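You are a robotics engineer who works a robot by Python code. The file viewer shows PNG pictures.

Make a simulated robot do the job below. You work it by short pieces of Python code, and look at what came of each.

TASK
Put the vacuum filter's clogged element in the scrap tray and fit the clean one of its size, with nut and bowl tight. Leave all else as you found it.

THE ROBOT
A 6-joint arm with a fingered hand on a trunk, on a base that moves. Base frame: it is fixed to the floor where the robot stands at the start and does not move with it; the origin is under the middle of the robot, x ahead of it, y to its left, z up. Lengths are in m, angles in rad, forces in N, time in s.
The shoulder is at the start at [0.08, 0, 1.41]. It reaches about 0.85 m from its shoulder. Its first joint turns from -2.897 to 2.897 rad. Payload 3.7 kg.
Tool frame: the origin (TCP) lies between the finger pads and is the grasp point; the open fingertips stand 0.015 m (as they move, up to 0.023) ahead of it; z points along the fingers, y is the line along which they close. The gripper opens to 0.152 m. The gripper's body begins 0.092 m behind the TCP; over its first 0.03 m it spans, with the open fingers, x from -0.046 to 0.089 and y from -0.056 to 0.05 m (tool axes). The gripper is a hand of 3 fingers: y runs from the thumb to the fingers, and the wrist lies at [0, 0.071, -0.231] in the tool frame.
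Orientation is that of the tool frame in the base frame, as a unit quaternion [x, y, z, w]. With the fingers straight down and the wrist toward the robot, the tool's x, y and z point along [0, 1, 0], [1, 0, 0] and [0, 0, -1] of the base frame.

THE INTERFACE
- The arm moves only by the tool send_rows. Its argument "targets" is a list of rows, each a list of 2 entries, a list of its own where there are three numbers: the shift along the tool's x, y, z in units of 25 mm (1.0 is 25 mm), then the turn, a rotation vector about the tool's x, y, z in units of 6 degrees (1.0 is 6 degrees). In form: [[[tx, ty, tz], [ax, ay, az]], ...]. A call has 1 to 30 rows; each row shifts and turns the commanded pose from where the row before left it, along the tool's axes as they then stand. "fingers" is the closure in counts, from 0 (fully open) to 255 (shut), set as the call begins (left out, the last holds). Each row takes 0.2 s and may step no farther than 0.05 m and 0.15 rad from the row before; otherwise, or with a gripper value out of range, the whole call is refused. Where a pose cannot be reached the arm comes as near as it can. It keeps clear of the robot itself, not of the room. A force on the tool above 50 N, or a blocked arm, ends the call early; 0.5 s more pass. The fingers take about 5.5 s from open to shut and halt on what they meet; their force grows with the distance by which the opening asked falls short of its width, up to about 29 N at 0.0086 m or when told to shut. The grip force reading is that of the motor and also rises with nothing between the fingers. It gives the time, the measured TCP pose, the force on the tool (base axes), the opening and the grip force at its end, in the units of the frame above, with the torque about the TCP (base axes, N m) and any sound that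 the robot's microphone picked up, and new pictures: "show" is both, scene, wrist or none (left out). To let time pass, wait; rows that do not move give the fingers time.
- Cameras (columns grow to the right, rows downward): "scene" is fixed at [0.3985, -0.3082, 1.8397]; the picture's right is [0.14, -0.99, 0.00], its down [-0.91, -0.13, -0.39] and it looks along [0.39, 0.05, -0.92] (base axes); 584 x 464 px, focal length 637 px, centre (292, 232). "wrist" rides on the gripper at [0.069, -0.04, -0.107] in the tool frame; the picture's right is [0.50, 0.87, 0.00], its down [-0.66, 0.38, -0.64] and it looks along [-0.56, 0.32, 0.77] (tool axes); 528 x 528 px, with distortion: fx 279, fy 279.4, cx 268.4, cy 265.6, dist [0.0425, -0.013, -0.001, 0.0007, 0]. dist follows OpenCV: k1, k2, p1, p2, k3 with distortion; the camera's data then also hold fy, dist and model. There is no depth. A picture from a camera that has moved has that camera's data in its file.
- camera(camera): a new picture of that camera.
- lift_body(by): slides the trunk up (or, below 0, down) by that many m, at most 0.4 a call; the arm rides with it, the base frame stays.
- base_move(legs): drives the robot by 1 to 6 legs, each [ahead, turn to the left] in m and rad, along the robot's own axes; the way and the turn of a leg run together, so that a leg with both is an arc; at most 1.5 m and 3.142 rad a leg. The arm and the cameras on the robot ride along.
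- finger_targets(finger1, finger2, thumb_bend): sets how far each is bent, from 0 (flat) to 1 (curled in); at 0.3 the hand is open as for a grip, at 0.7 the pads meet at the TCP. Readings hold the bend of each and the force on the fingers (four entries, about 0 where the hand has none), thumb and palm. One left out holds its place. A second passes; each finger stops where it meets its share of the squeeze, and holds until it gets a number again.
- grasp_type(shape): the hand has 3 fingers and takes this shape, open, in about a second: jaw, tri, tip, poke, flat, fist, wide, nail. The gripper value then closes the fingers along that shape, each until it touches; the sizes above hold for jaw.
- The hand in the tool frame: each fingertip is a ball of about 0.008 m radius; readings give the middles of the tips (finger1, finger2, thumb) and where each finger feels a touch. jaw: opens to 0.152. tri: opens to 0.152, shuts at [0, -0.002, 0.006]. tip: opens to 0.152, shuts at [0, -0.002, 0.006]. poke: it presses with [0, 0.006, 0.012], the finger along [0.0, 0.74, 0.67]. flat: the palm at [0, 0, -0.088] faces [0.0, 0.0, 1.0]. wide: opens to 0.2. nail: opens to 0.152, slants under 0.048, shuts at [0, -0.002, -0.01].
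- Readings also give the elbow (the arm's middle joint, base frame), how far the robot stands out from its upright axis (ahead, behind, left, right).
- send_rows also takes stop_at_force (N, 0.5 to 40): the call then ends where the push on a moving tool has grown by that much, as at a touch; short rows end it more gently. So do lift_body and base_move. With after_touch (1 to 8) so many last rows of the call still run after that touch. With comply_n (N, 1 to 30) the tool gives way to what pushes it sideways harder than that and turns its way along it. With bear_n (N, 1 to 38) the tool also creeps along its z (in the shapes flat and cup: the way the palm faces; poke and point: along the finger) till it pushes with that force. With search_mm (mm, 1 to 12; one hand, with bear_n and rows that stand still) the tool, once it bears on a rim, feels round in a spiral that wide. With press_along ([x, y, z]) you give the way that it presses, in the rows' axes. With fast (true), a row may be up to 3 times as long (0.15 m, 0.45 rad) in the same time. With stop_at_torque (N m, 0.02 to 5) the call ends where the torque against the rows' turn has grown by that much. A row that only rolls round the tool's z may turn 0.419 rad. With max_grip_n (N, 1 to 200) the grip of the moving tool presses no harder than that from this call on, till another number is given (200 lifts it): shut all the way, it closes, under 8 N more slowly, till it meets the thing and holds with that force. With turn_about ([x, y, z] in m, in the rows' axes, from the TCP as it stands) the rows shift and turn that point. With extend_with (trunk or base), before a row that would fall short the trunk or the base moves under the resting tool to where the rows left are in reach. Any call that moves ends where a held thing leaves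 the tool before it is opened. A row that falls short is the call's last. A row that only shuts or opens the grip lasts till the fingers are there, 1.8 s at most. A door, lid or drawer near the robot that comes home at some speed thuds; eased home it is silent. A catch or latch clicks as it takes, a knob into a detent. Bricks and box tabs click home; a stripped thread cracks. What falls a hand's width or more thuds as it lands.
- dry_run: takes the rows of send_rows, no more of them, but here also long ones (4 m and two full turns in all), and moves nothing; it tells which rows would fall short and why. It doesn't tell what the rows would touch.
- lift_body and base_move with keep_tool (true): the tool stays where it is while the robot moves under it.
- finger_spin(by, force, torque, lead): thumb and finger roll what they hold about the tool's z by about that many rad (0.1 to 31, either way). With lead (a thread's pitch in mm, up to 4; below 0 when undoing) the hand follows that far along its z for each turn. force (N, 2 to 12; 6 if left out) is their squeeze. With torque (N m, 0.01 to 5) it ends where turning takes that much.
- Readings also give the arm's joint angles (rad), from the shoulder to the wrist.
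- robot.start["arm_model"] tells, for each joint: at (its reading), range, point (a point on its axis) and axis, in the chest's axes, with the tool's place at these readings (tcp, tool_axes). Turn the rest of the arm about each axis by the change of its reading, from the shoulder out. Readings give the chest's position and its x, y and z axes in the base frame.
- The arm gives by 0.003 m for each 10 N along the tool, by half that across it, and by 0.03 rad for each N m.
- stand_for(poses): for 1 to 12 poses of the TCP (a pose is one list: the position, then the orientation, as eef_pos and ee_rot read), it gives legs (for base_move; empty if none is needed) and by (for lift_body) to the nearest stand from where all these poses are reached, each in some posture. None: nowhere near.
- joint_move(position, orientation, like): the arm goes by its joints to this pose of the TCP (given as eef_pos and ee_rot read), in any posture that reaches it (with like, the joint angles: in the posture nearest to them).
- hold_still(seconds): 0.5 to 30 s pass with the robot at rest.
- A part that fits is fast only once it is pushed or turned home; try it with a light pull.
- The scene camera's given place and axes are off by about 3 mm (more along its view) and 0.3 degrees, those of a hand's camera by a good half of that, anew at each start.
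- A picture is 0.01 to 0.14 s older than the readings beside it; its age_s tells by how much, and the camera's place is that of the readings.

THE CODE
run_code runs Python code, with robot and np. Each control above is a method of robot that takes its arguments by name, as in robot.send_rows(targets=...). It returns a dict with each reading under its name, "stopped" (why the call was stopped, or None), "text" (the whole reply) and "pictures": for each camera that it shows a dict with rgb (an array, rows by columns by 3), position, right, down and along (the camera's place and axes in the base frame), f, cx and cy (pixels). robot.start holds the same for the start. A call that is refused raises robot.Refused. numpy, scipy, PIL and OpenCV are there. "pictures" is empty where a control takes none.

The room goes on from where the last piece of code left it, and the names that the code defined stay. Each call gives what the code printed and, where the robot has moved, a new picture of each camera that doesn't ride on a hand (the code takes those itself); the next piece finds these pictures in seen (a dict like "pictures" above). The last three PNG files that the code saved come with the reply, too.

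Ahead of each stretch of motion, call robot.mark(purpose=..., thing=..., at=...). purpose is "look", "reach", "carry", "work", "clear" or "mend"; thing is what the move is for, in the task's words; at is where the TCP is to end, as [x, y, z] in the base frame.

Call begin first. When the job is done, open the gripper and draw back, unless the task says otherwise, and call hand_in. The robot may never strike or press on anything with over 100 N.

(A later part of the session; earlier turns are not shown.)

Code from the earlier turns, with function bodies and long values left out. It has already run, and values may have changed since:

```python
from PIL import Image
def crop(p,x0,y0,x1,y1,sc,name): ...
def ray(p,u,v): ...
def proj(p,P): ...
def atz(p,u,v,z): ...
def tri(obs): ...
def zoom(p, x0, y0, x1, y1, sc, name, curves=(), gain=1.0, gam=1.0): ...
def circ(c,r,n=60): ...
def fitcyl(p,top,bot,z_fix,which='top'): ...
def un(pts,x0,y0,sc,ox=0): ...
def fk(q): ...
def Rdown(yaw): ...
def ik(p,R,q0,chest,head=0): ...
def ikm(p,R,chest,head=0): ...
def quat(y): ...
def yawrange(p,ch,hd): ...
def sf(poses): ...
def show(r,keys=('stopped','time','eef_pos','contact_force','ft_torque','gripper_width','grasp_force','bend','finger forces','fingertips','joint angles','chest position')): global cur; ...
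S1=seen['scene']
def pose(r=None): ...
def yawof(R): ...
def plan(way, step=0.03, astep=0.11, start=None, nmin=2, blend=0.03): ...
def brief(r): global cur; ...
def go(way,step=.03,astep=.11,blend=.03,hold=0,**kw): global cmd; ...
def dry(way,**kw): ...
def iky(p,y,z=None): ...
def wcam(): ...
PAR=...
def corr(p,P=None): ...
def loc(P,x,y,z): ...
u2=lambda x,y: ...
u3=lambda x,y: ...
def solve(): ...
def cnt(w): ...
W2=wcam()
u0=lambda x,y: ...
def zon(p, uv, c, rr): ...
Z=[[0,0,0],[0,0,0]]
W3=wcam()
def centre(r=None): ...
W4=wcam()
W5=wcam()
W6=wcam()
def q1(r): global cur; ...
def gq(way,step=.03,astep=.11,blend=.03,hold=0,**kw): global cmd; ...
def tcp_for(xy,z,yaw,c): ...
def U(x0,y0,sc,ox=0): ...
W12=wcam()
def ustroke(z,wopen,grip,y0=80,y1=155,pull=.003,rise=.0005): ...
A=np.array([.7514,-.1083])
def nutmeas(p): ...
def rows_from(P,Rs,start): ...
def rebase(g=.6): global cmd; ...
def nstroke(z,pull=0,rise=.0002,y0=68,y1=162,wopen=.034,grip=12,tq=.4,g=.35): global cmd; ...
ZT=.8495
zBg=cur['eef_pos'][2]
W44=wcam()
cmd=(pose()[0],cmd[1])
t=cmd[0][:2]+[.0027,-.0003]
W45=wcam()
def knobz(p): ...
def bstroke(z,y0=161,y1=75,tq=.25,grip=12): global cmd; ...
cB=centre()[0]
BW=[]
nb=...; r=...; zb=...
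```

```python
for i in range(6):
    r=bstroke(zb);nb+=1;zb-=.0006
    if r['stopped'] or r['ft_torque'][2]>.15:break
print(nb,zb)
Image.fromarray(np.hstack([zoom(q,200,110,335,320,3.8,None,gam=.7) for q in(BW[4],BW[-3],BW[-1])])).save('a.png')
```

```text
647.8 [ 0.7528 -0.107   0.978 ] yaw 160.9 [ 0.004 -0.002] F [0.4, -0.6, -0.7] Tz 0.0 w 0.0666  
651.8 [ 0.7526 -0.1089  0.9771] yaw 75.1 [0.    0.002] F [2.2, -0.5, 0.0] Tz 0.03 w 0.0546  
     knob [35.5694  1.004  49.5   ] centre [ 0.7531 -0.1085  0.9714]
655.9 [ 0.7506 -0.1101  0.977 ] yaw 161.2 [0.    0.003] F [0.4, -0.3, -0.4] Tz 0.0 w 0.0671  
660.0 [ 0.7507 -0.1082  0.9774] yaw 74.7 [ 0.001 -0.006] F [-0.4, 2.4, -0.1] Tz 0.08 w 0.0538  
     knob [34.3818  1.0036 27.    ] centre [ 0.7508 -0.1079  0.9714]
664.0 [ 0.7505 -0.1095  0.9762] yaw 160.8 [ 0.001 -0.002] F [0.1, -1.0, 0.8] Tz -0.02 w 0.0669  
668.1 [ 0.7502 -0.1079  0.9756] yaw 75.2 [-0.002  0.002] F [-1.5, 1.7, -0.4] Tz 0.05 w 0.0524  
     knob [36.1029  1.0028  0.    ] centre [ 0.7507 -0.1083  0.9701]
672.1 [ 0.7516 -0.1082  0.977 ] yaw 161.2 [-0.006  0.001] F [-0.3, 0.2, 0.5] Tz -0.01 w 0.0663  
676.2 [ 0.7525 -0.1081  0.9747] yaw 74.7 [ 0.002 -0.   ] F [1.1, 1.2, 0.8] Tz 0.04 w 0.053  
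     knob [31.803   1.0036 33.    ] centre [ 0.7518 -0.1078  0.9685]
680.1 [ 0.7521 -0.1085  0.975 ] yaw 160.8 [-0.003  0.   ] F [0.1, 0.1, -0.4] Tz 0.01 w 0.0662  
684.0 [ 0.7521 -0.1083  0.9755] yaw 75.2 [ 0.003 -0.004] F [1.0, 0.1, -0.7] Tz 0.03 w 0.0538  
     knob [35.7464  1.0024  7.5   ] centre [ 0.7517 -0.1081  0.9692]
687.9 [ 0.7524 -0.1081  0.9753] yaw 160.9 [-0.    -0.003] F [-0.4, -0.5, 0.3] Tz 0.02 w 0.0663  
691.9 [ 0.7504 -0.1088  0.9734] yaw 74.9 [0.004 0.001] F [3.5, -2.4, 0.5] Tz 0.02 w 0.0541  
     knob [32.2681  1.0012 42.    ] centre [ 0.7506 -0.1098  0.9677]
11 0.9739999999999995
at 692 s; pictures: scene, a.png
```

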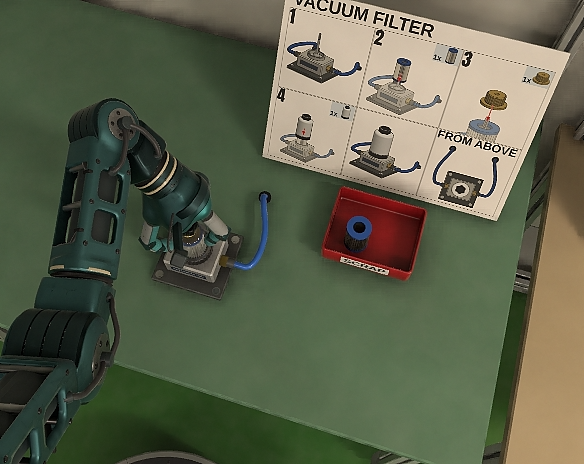

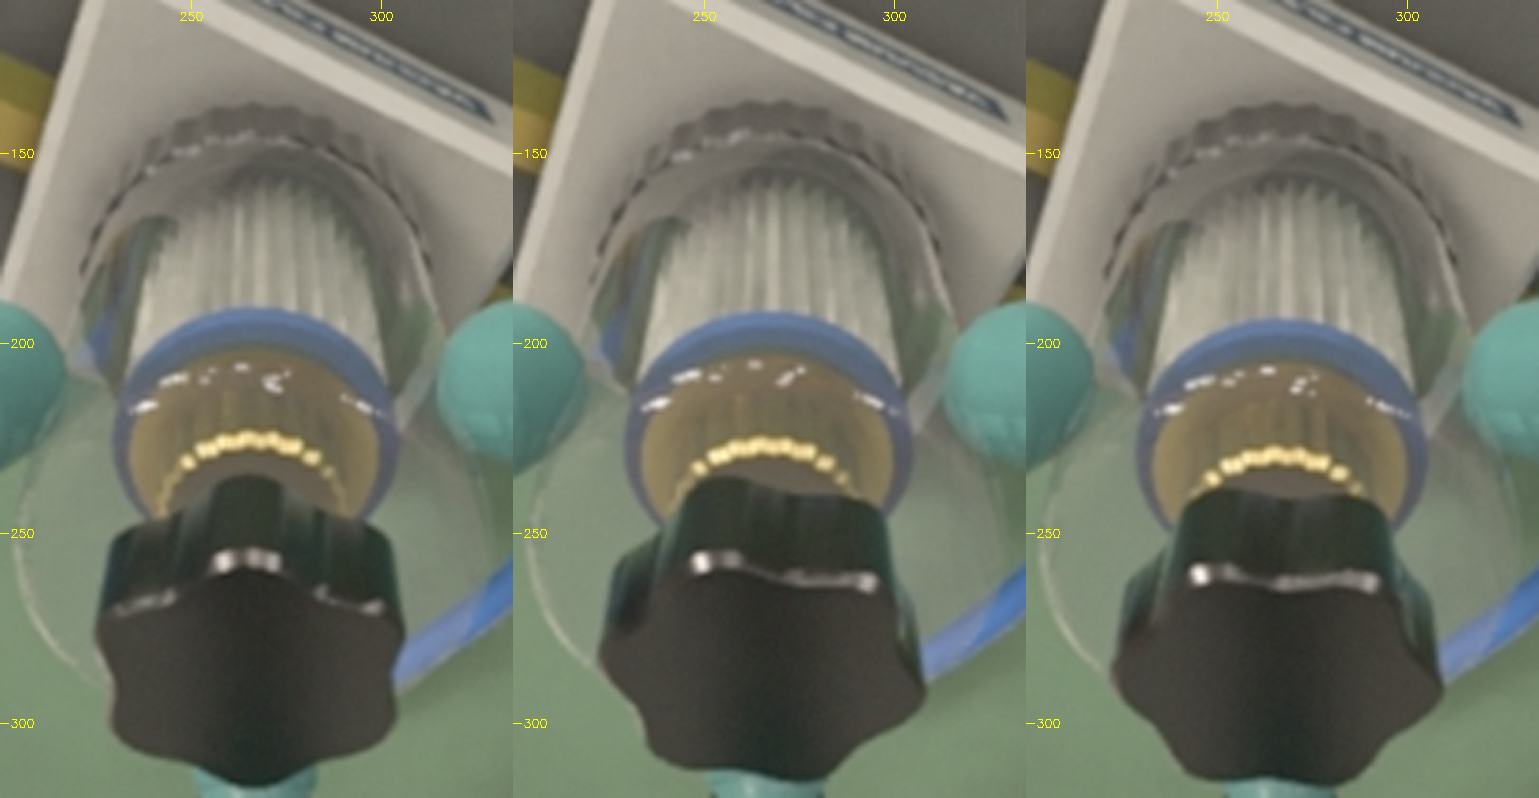

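```python
for i in range(5):
    r=bstroke(zb,tq=.17,grip=15);nb+=1;zb-=.0005
    if r['stopped'] or r['ft_torque'][2]>.15:break
print(nb,zb);brief(r)
zoom(BW[-1],190,110,345,320,4.5,'a.png',gam=.7)
```

```text
696.3 [ 0.7506 -0.108   0.9749] yaw 160.9 [0.002 0.001] F [-0.6, 0.6, 0.1] Tz 0.0 w 0.0661  
700.2 [ 0.7516 -0.1079  0.9739] yaw 74.7 [ 0.001 -0.006] F [2.8, 0.9, -0.2] Tz 0.09 w 0.0547  
     knob [29.0045  1.0008 13.5   ] centre [ 0.7516 -0.1083  0.9677]
704.2 [ 0.7508 -0.1073  0.9738] yaw 161.2 [ 0.001 -0.004] F [0.4, 0.0, -0.3] Tz -0.03 w 0.0668  
707.4 [ 0.752  -0.1076  0.9726] yaw 115.4 [ 0.004 -0.001] F [0.7, 1.6, -0.2] Tz -0.23 w 0.0536 stopped in row 10: the torque grew by the amount asked; the commanded pose is now the measured one 
   >> stopped in row 10 the torque grew by the amount asked; the commanded pose is now the measured one
     knob [35.3488  1.002  28.5   ] centre [ 0.753  -0.1078  0.9664]
13 0.9729999999999996
stopped stopped in row 10: the torque grew by the amount asked; the commanded pose is now the measured one t 707.4 pos [ 0.752  -0.1076  0.9726] yaw 115.4 zaxis [ 0.004 -0.001 -1.   ]
  F [0.7, 1.6, -0.2] T [0.0, 0.02, -0.23] w 0.0536 g 15.0 ff [14.1, 14.5, 0.1, 0.0, 14.8, 0.0] bend [0.57, 0.56, 0.56]
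  tips [[0.0288, 0.0167, 0.0059], [-0.0303, 0.0168, 0.0065], [0.0003, -0.0348, 0.0061]] q [-0.485, 0.421, 0.0, 1.398, -0.646, -1.531, -2.009] chest z 1.4711
  >> touch: [[0.0254, 0.0135, 0.0062], [-0.0252, 0.016, 0.0072], [-0.0013, -0.0302, 0.0057]]
  >> joints allow a turn about the tool's z of: [1.047, -0.873]
  >> stopped in row 10: the torque grew by the amount asked; the commanded pose is now the measured one
at 707 s; pictures: scene, a.png
```

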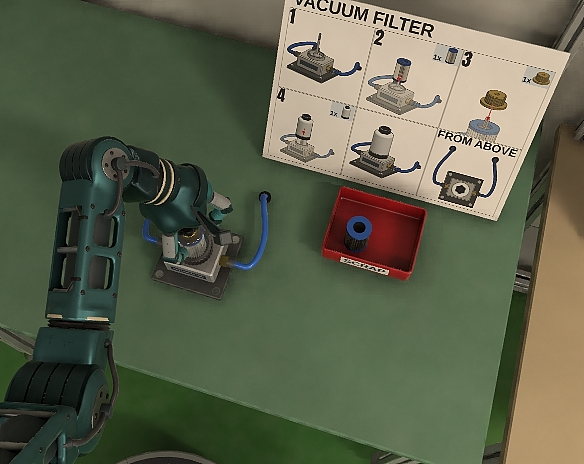

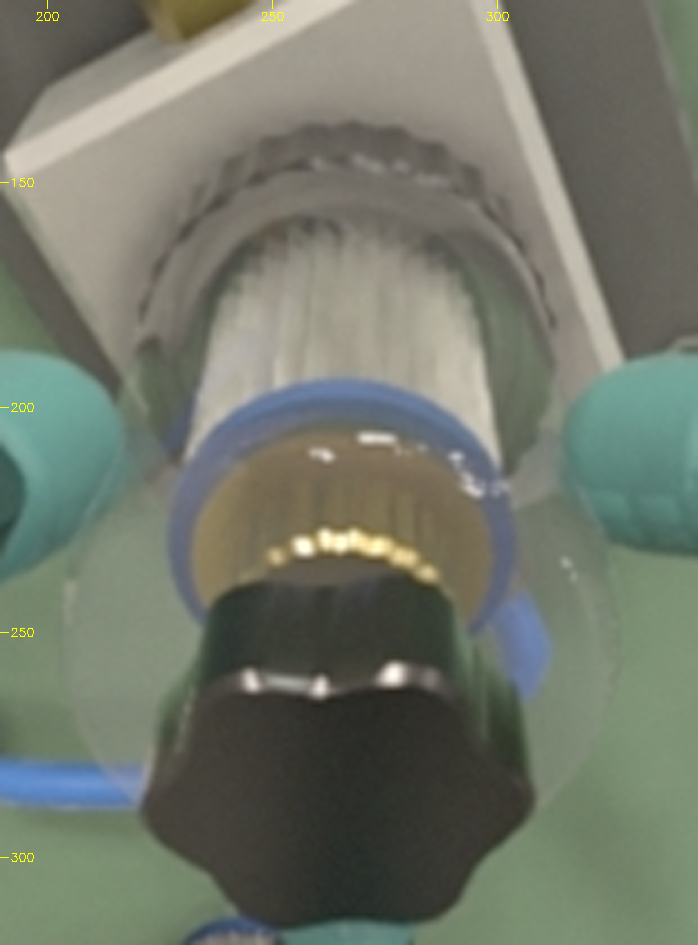

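```python
cB=centre()[0]
for i in range(7):
    r=robot.send_rows(targets=[[[0,0,0],[0,0,.33]]]*3,turn_about=cB.tolist(),stop_at_torque=.7);q1(r)
    BW.append(wcam());print('    ',knobz(BW[-1]))
    if r['stopped'] or r['ft_torque'][2]>.5:break
cmd=pose();brief(r)
zoom(BW[-1],190,110,345,320,4.5,'a.png',gam=.7)
```

```text
708.4 [ 0.7521 -0.1074  0.9725] yaw 110.6 [ 0.003 -0.006] F [0.6, -0.4, -0.1] Tz 0.32 w 0.0536  
     [35.036   1.0008 27.    ]
709.5 [ 0.7522 -0.1074  0.9725] yaw 104.7 [ 0.003 -0.008] F [-0.2, 1.3, 0.2] Tz 0.33 w 0.0538  
     [33.3946  1.0008 19.5   ]
710.6 [ 0.7525 -0.1074  0.9724] yaw 99.2 [ 0.    -0.004] F [-0.1, 0.1, 0.1] Tz 0.6 w 0.0535  
     [25.0112  1.0012 15.    ]
stopped None t 710.6 pos [ 0.7525 -0.1074  0.9724] yaw 99.2 zaxis [ 0.    -0.004 -1.   ]
  F [-0.1, 0.1, 0.1] T [-0.01, 0.01, 0.6] w 0.0535 g 15.0 ff [12.2, 12.3, 0.0, 0.1, 12.5, 0.0] bend [0.57, 0.57, 0.56]
  tips [[0.0288, 0.0167, 0.0059], [-0.0287, 0.0175, 0.0065], [0.0003, -0.0348, 0.0061]] q [-0.496, 0.487, 0.0, 1.286, -0.705, -1.676, -1.758] chest z 1.4711
  >> touch: [[0.0253, 0.0131, 0.0054], [-0.0237, 0.0149, 0.0064], [-0.001, -0.0289, 0.006]]
  >> joints allow a turn about the tool's z of: [0.698, -1.222]
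at 711 s; pictures: scene, a.png
```

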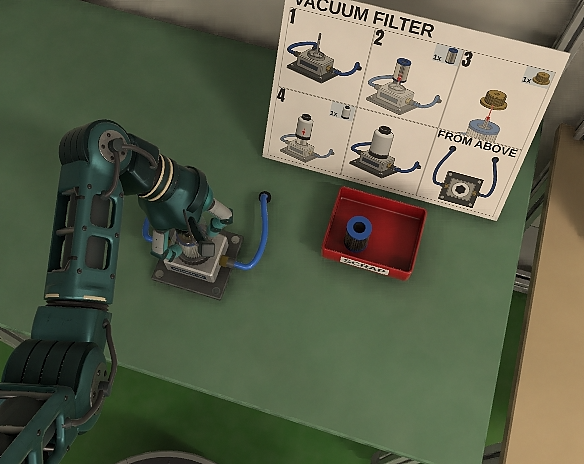

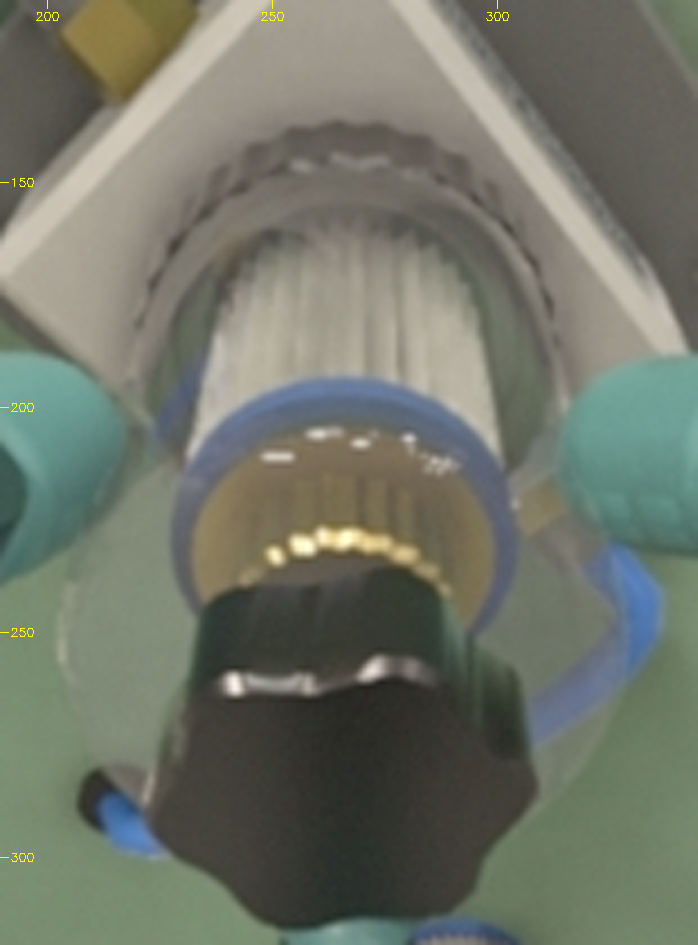

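```python
r=robot.send_rows(targets=[[[0,0,0],[0,0,.14]]]*3,turn_about=cB.tolist(),stop_at_torque=.2);brief(r)
BW.append(wcam());print('    ',knobz(BW[-1]));cmd=pose()
Image.fromarray(np.hstack([zoom(q,200,110,335,320,4.5,None,gam=.7) for q in BW[-2:]])).save('a.png')
```

```text
stopped None t 711.7 pos [ 0.7518 -0.1075  0.9722] yaw 97.1 zaxis [ 0.002 -0.004 -1.   ]
  F [0.7, -1.3, 0.1] T [-0.04, 0.05, 0.68] w 0.0536 g 15.2 ff [12.3, 12.1, 0.0, 0.1, 12.4, 0.1] bend [0.57, 0.57, 0.56]
  tips [[0.0288, 0.0167, 0.0059], [-0.0287, 0.0175, 0.0065], [0.0003, -0.0348, 0.0061]] q [-0.497, 0.497, 0.0, 1.267, -0.71, -1.696, -1.723] chest z 1.4711
  >> touch: [[0.0247, 0.0137, 0.0062], [-0.0239, 0.0144, 0.0065], [-0.0001, -0.03, 0.0064]]
  >> joints allow a turn about the tool's z of: [0.698, -1.222]
     [22.6732  1.002  16.5   ]
at 712 s; pictures: scene, a.png
```

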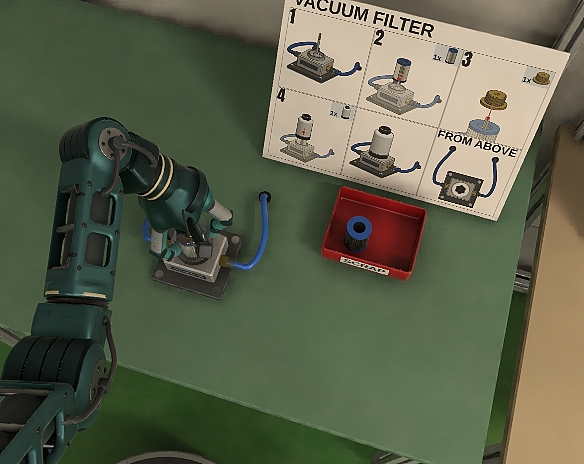

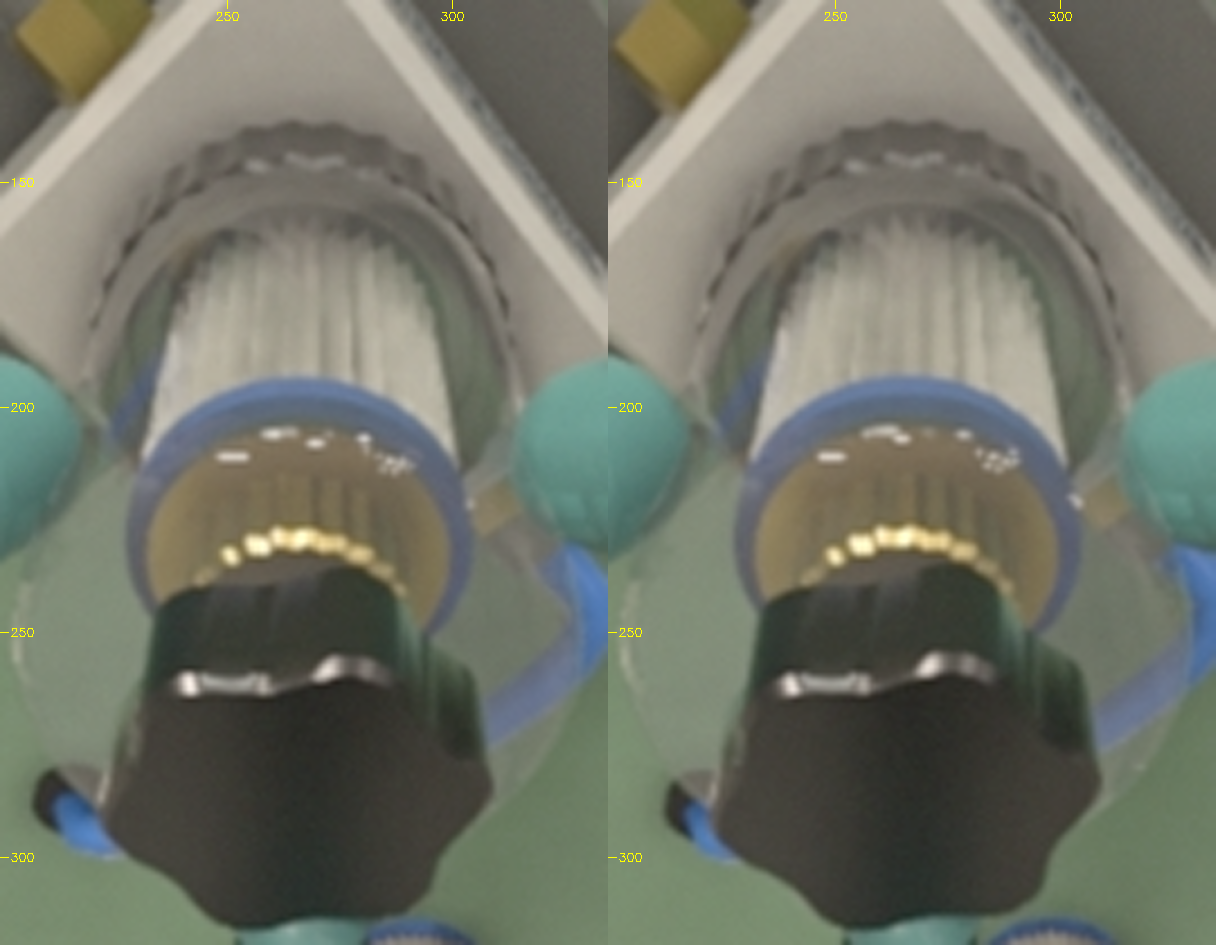

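```python
robot.mark(purpose='clear',thing='bowl of the vacuum filter',at=[.60,-.33,1.07])
r=robot.send_rows(targets=[Z],fingers=cnt(.08));q1(r);rebase(1)
r=gq([([.7505,-.1094,1.0027],96.7)],step=.012)
W46=wcam();print(knobz(W46),knobz(W5),knobz(W4),knobz(W6))
Image.fromarray(np.hstack([zoom(q,210,110,325,285,6,None,gam=.7) for q in (W46,W5)])).save('a.png')
```

```text
713.0 [ 0.7519 -0.1075  0.9725] yaw 95.6 [ 0.004 -0.004] F [0.08, -0.13, 0.36] Tz -0.01 w 0.0794  
714.3 [ 0.75   -0.108   1.0025] yaw 96.3 [0.004 0.002] F [-0.5, -0.4, -0.6] Tz 0.01 w 0.0797  
[35.4513  1.     18.    ] [33.338   1.0008  1.5   ] [33.4305  1.0012 52.5   ] [37.5469  1.0016 31.5   ]
at 714 s; pictures: scene, a.png
```

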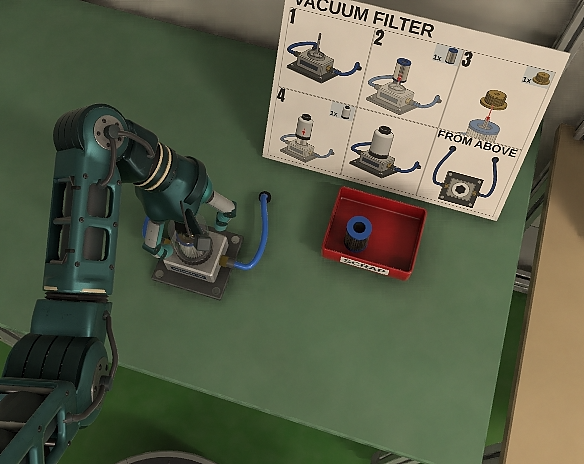

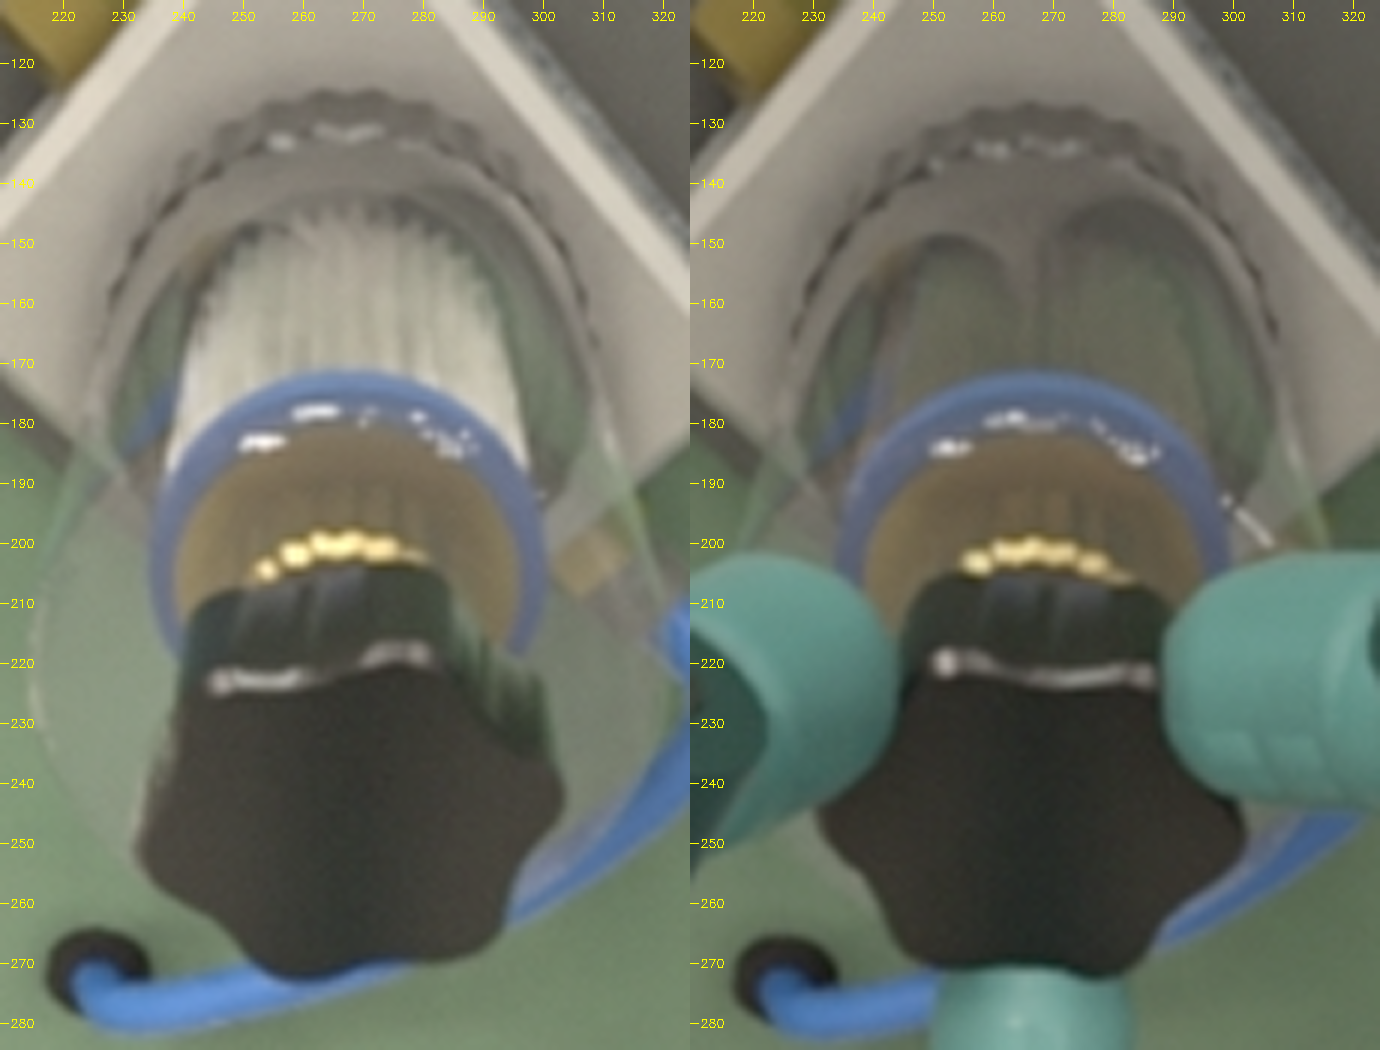

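```python
print(iky([*A,1.05],105),iky([.60,-.35,1.05],110),iky([.68,-.22,1.055],108))
robot.mark(purpose='clear',thing='bowl of the vacuum filter',at=[.60,-.35,1.05])
r=gq([([*A,1.055],106),([.60,-.35,1.05],112)],step=.025,blend=.015,fingers=0);brief(r)
Sf=robot.camera(camera='scene')['pictures']['scene']
Image.fromarray(np.vstack([zoom(q,90,130,450,310,3.5,None,gam=.8) for q in (S1,Sf)])).save('a.png')
```

```text
(array([-0.4949,  0.5109,  0.    ,  1.545 , -0.714 , -1.8314, -2.0188]), np.float64(1.77985383246705e-08)) (array([ 0.2131,  0.2644,  0.    ,  1.957 , -0.3712, -1.6127, -2.6758]), np.float64(1.2566154786044023e-08)) (array([-0.2094,  0.3324,  0.    ,  1.8716, -0.6077, -1.7708, -2.3432]), np.float64(2.469221655365169e-08))
717.9 [ 0.6004 -0.3514  1.0511] yaw 111.9 [0.003 0.007] F [-1.4, -0.1, -0.3] Tz -0.01 w 0.151  
stopped None t 717.9 pos [ 0.6004 -0.3514  1.0511] yaw 111.9 zaxis [ 0.003  0.007 -1.   ]
  F [-1.4, -0.1, -0.3] T [0.0, -0.01, -0.01] w 0.151 g 0.2 ff [0.1, 0.1, 0.1, 0.1, 0.1, 0.0] bend [0.3, 0.3, 0.3]
  tips [[0.0723, 0.0416, 0.0062], [-0.073, 0.0415, 0.0064], [-0.0003, -0.0841, 0.0064]] q [0.227, 0.272, 0.0, 1.948, -0.337, -1.6, -2.707] chest z 1.4711
  >> joints allow a turn about the tool's z of: [0.873, -0.175]
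at 718 s; pictures: scene, a.png
```

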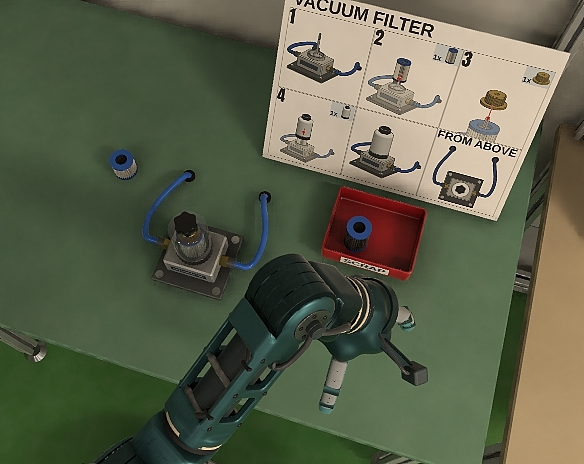

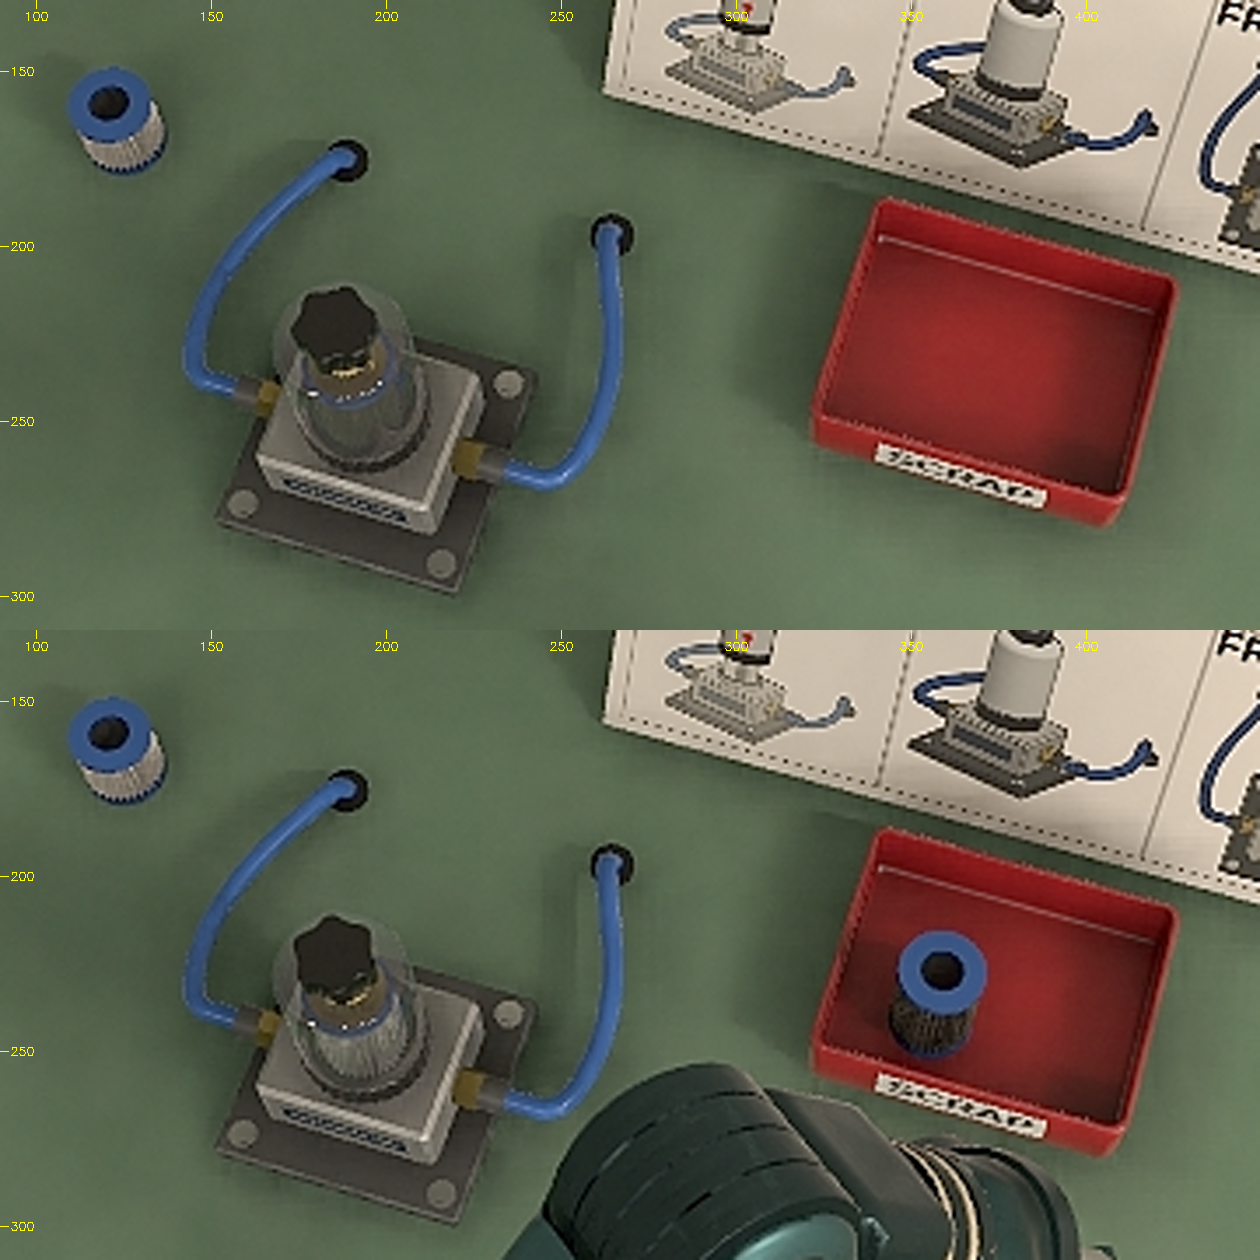

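Request:
hand_in()

```text
Handed in.
```

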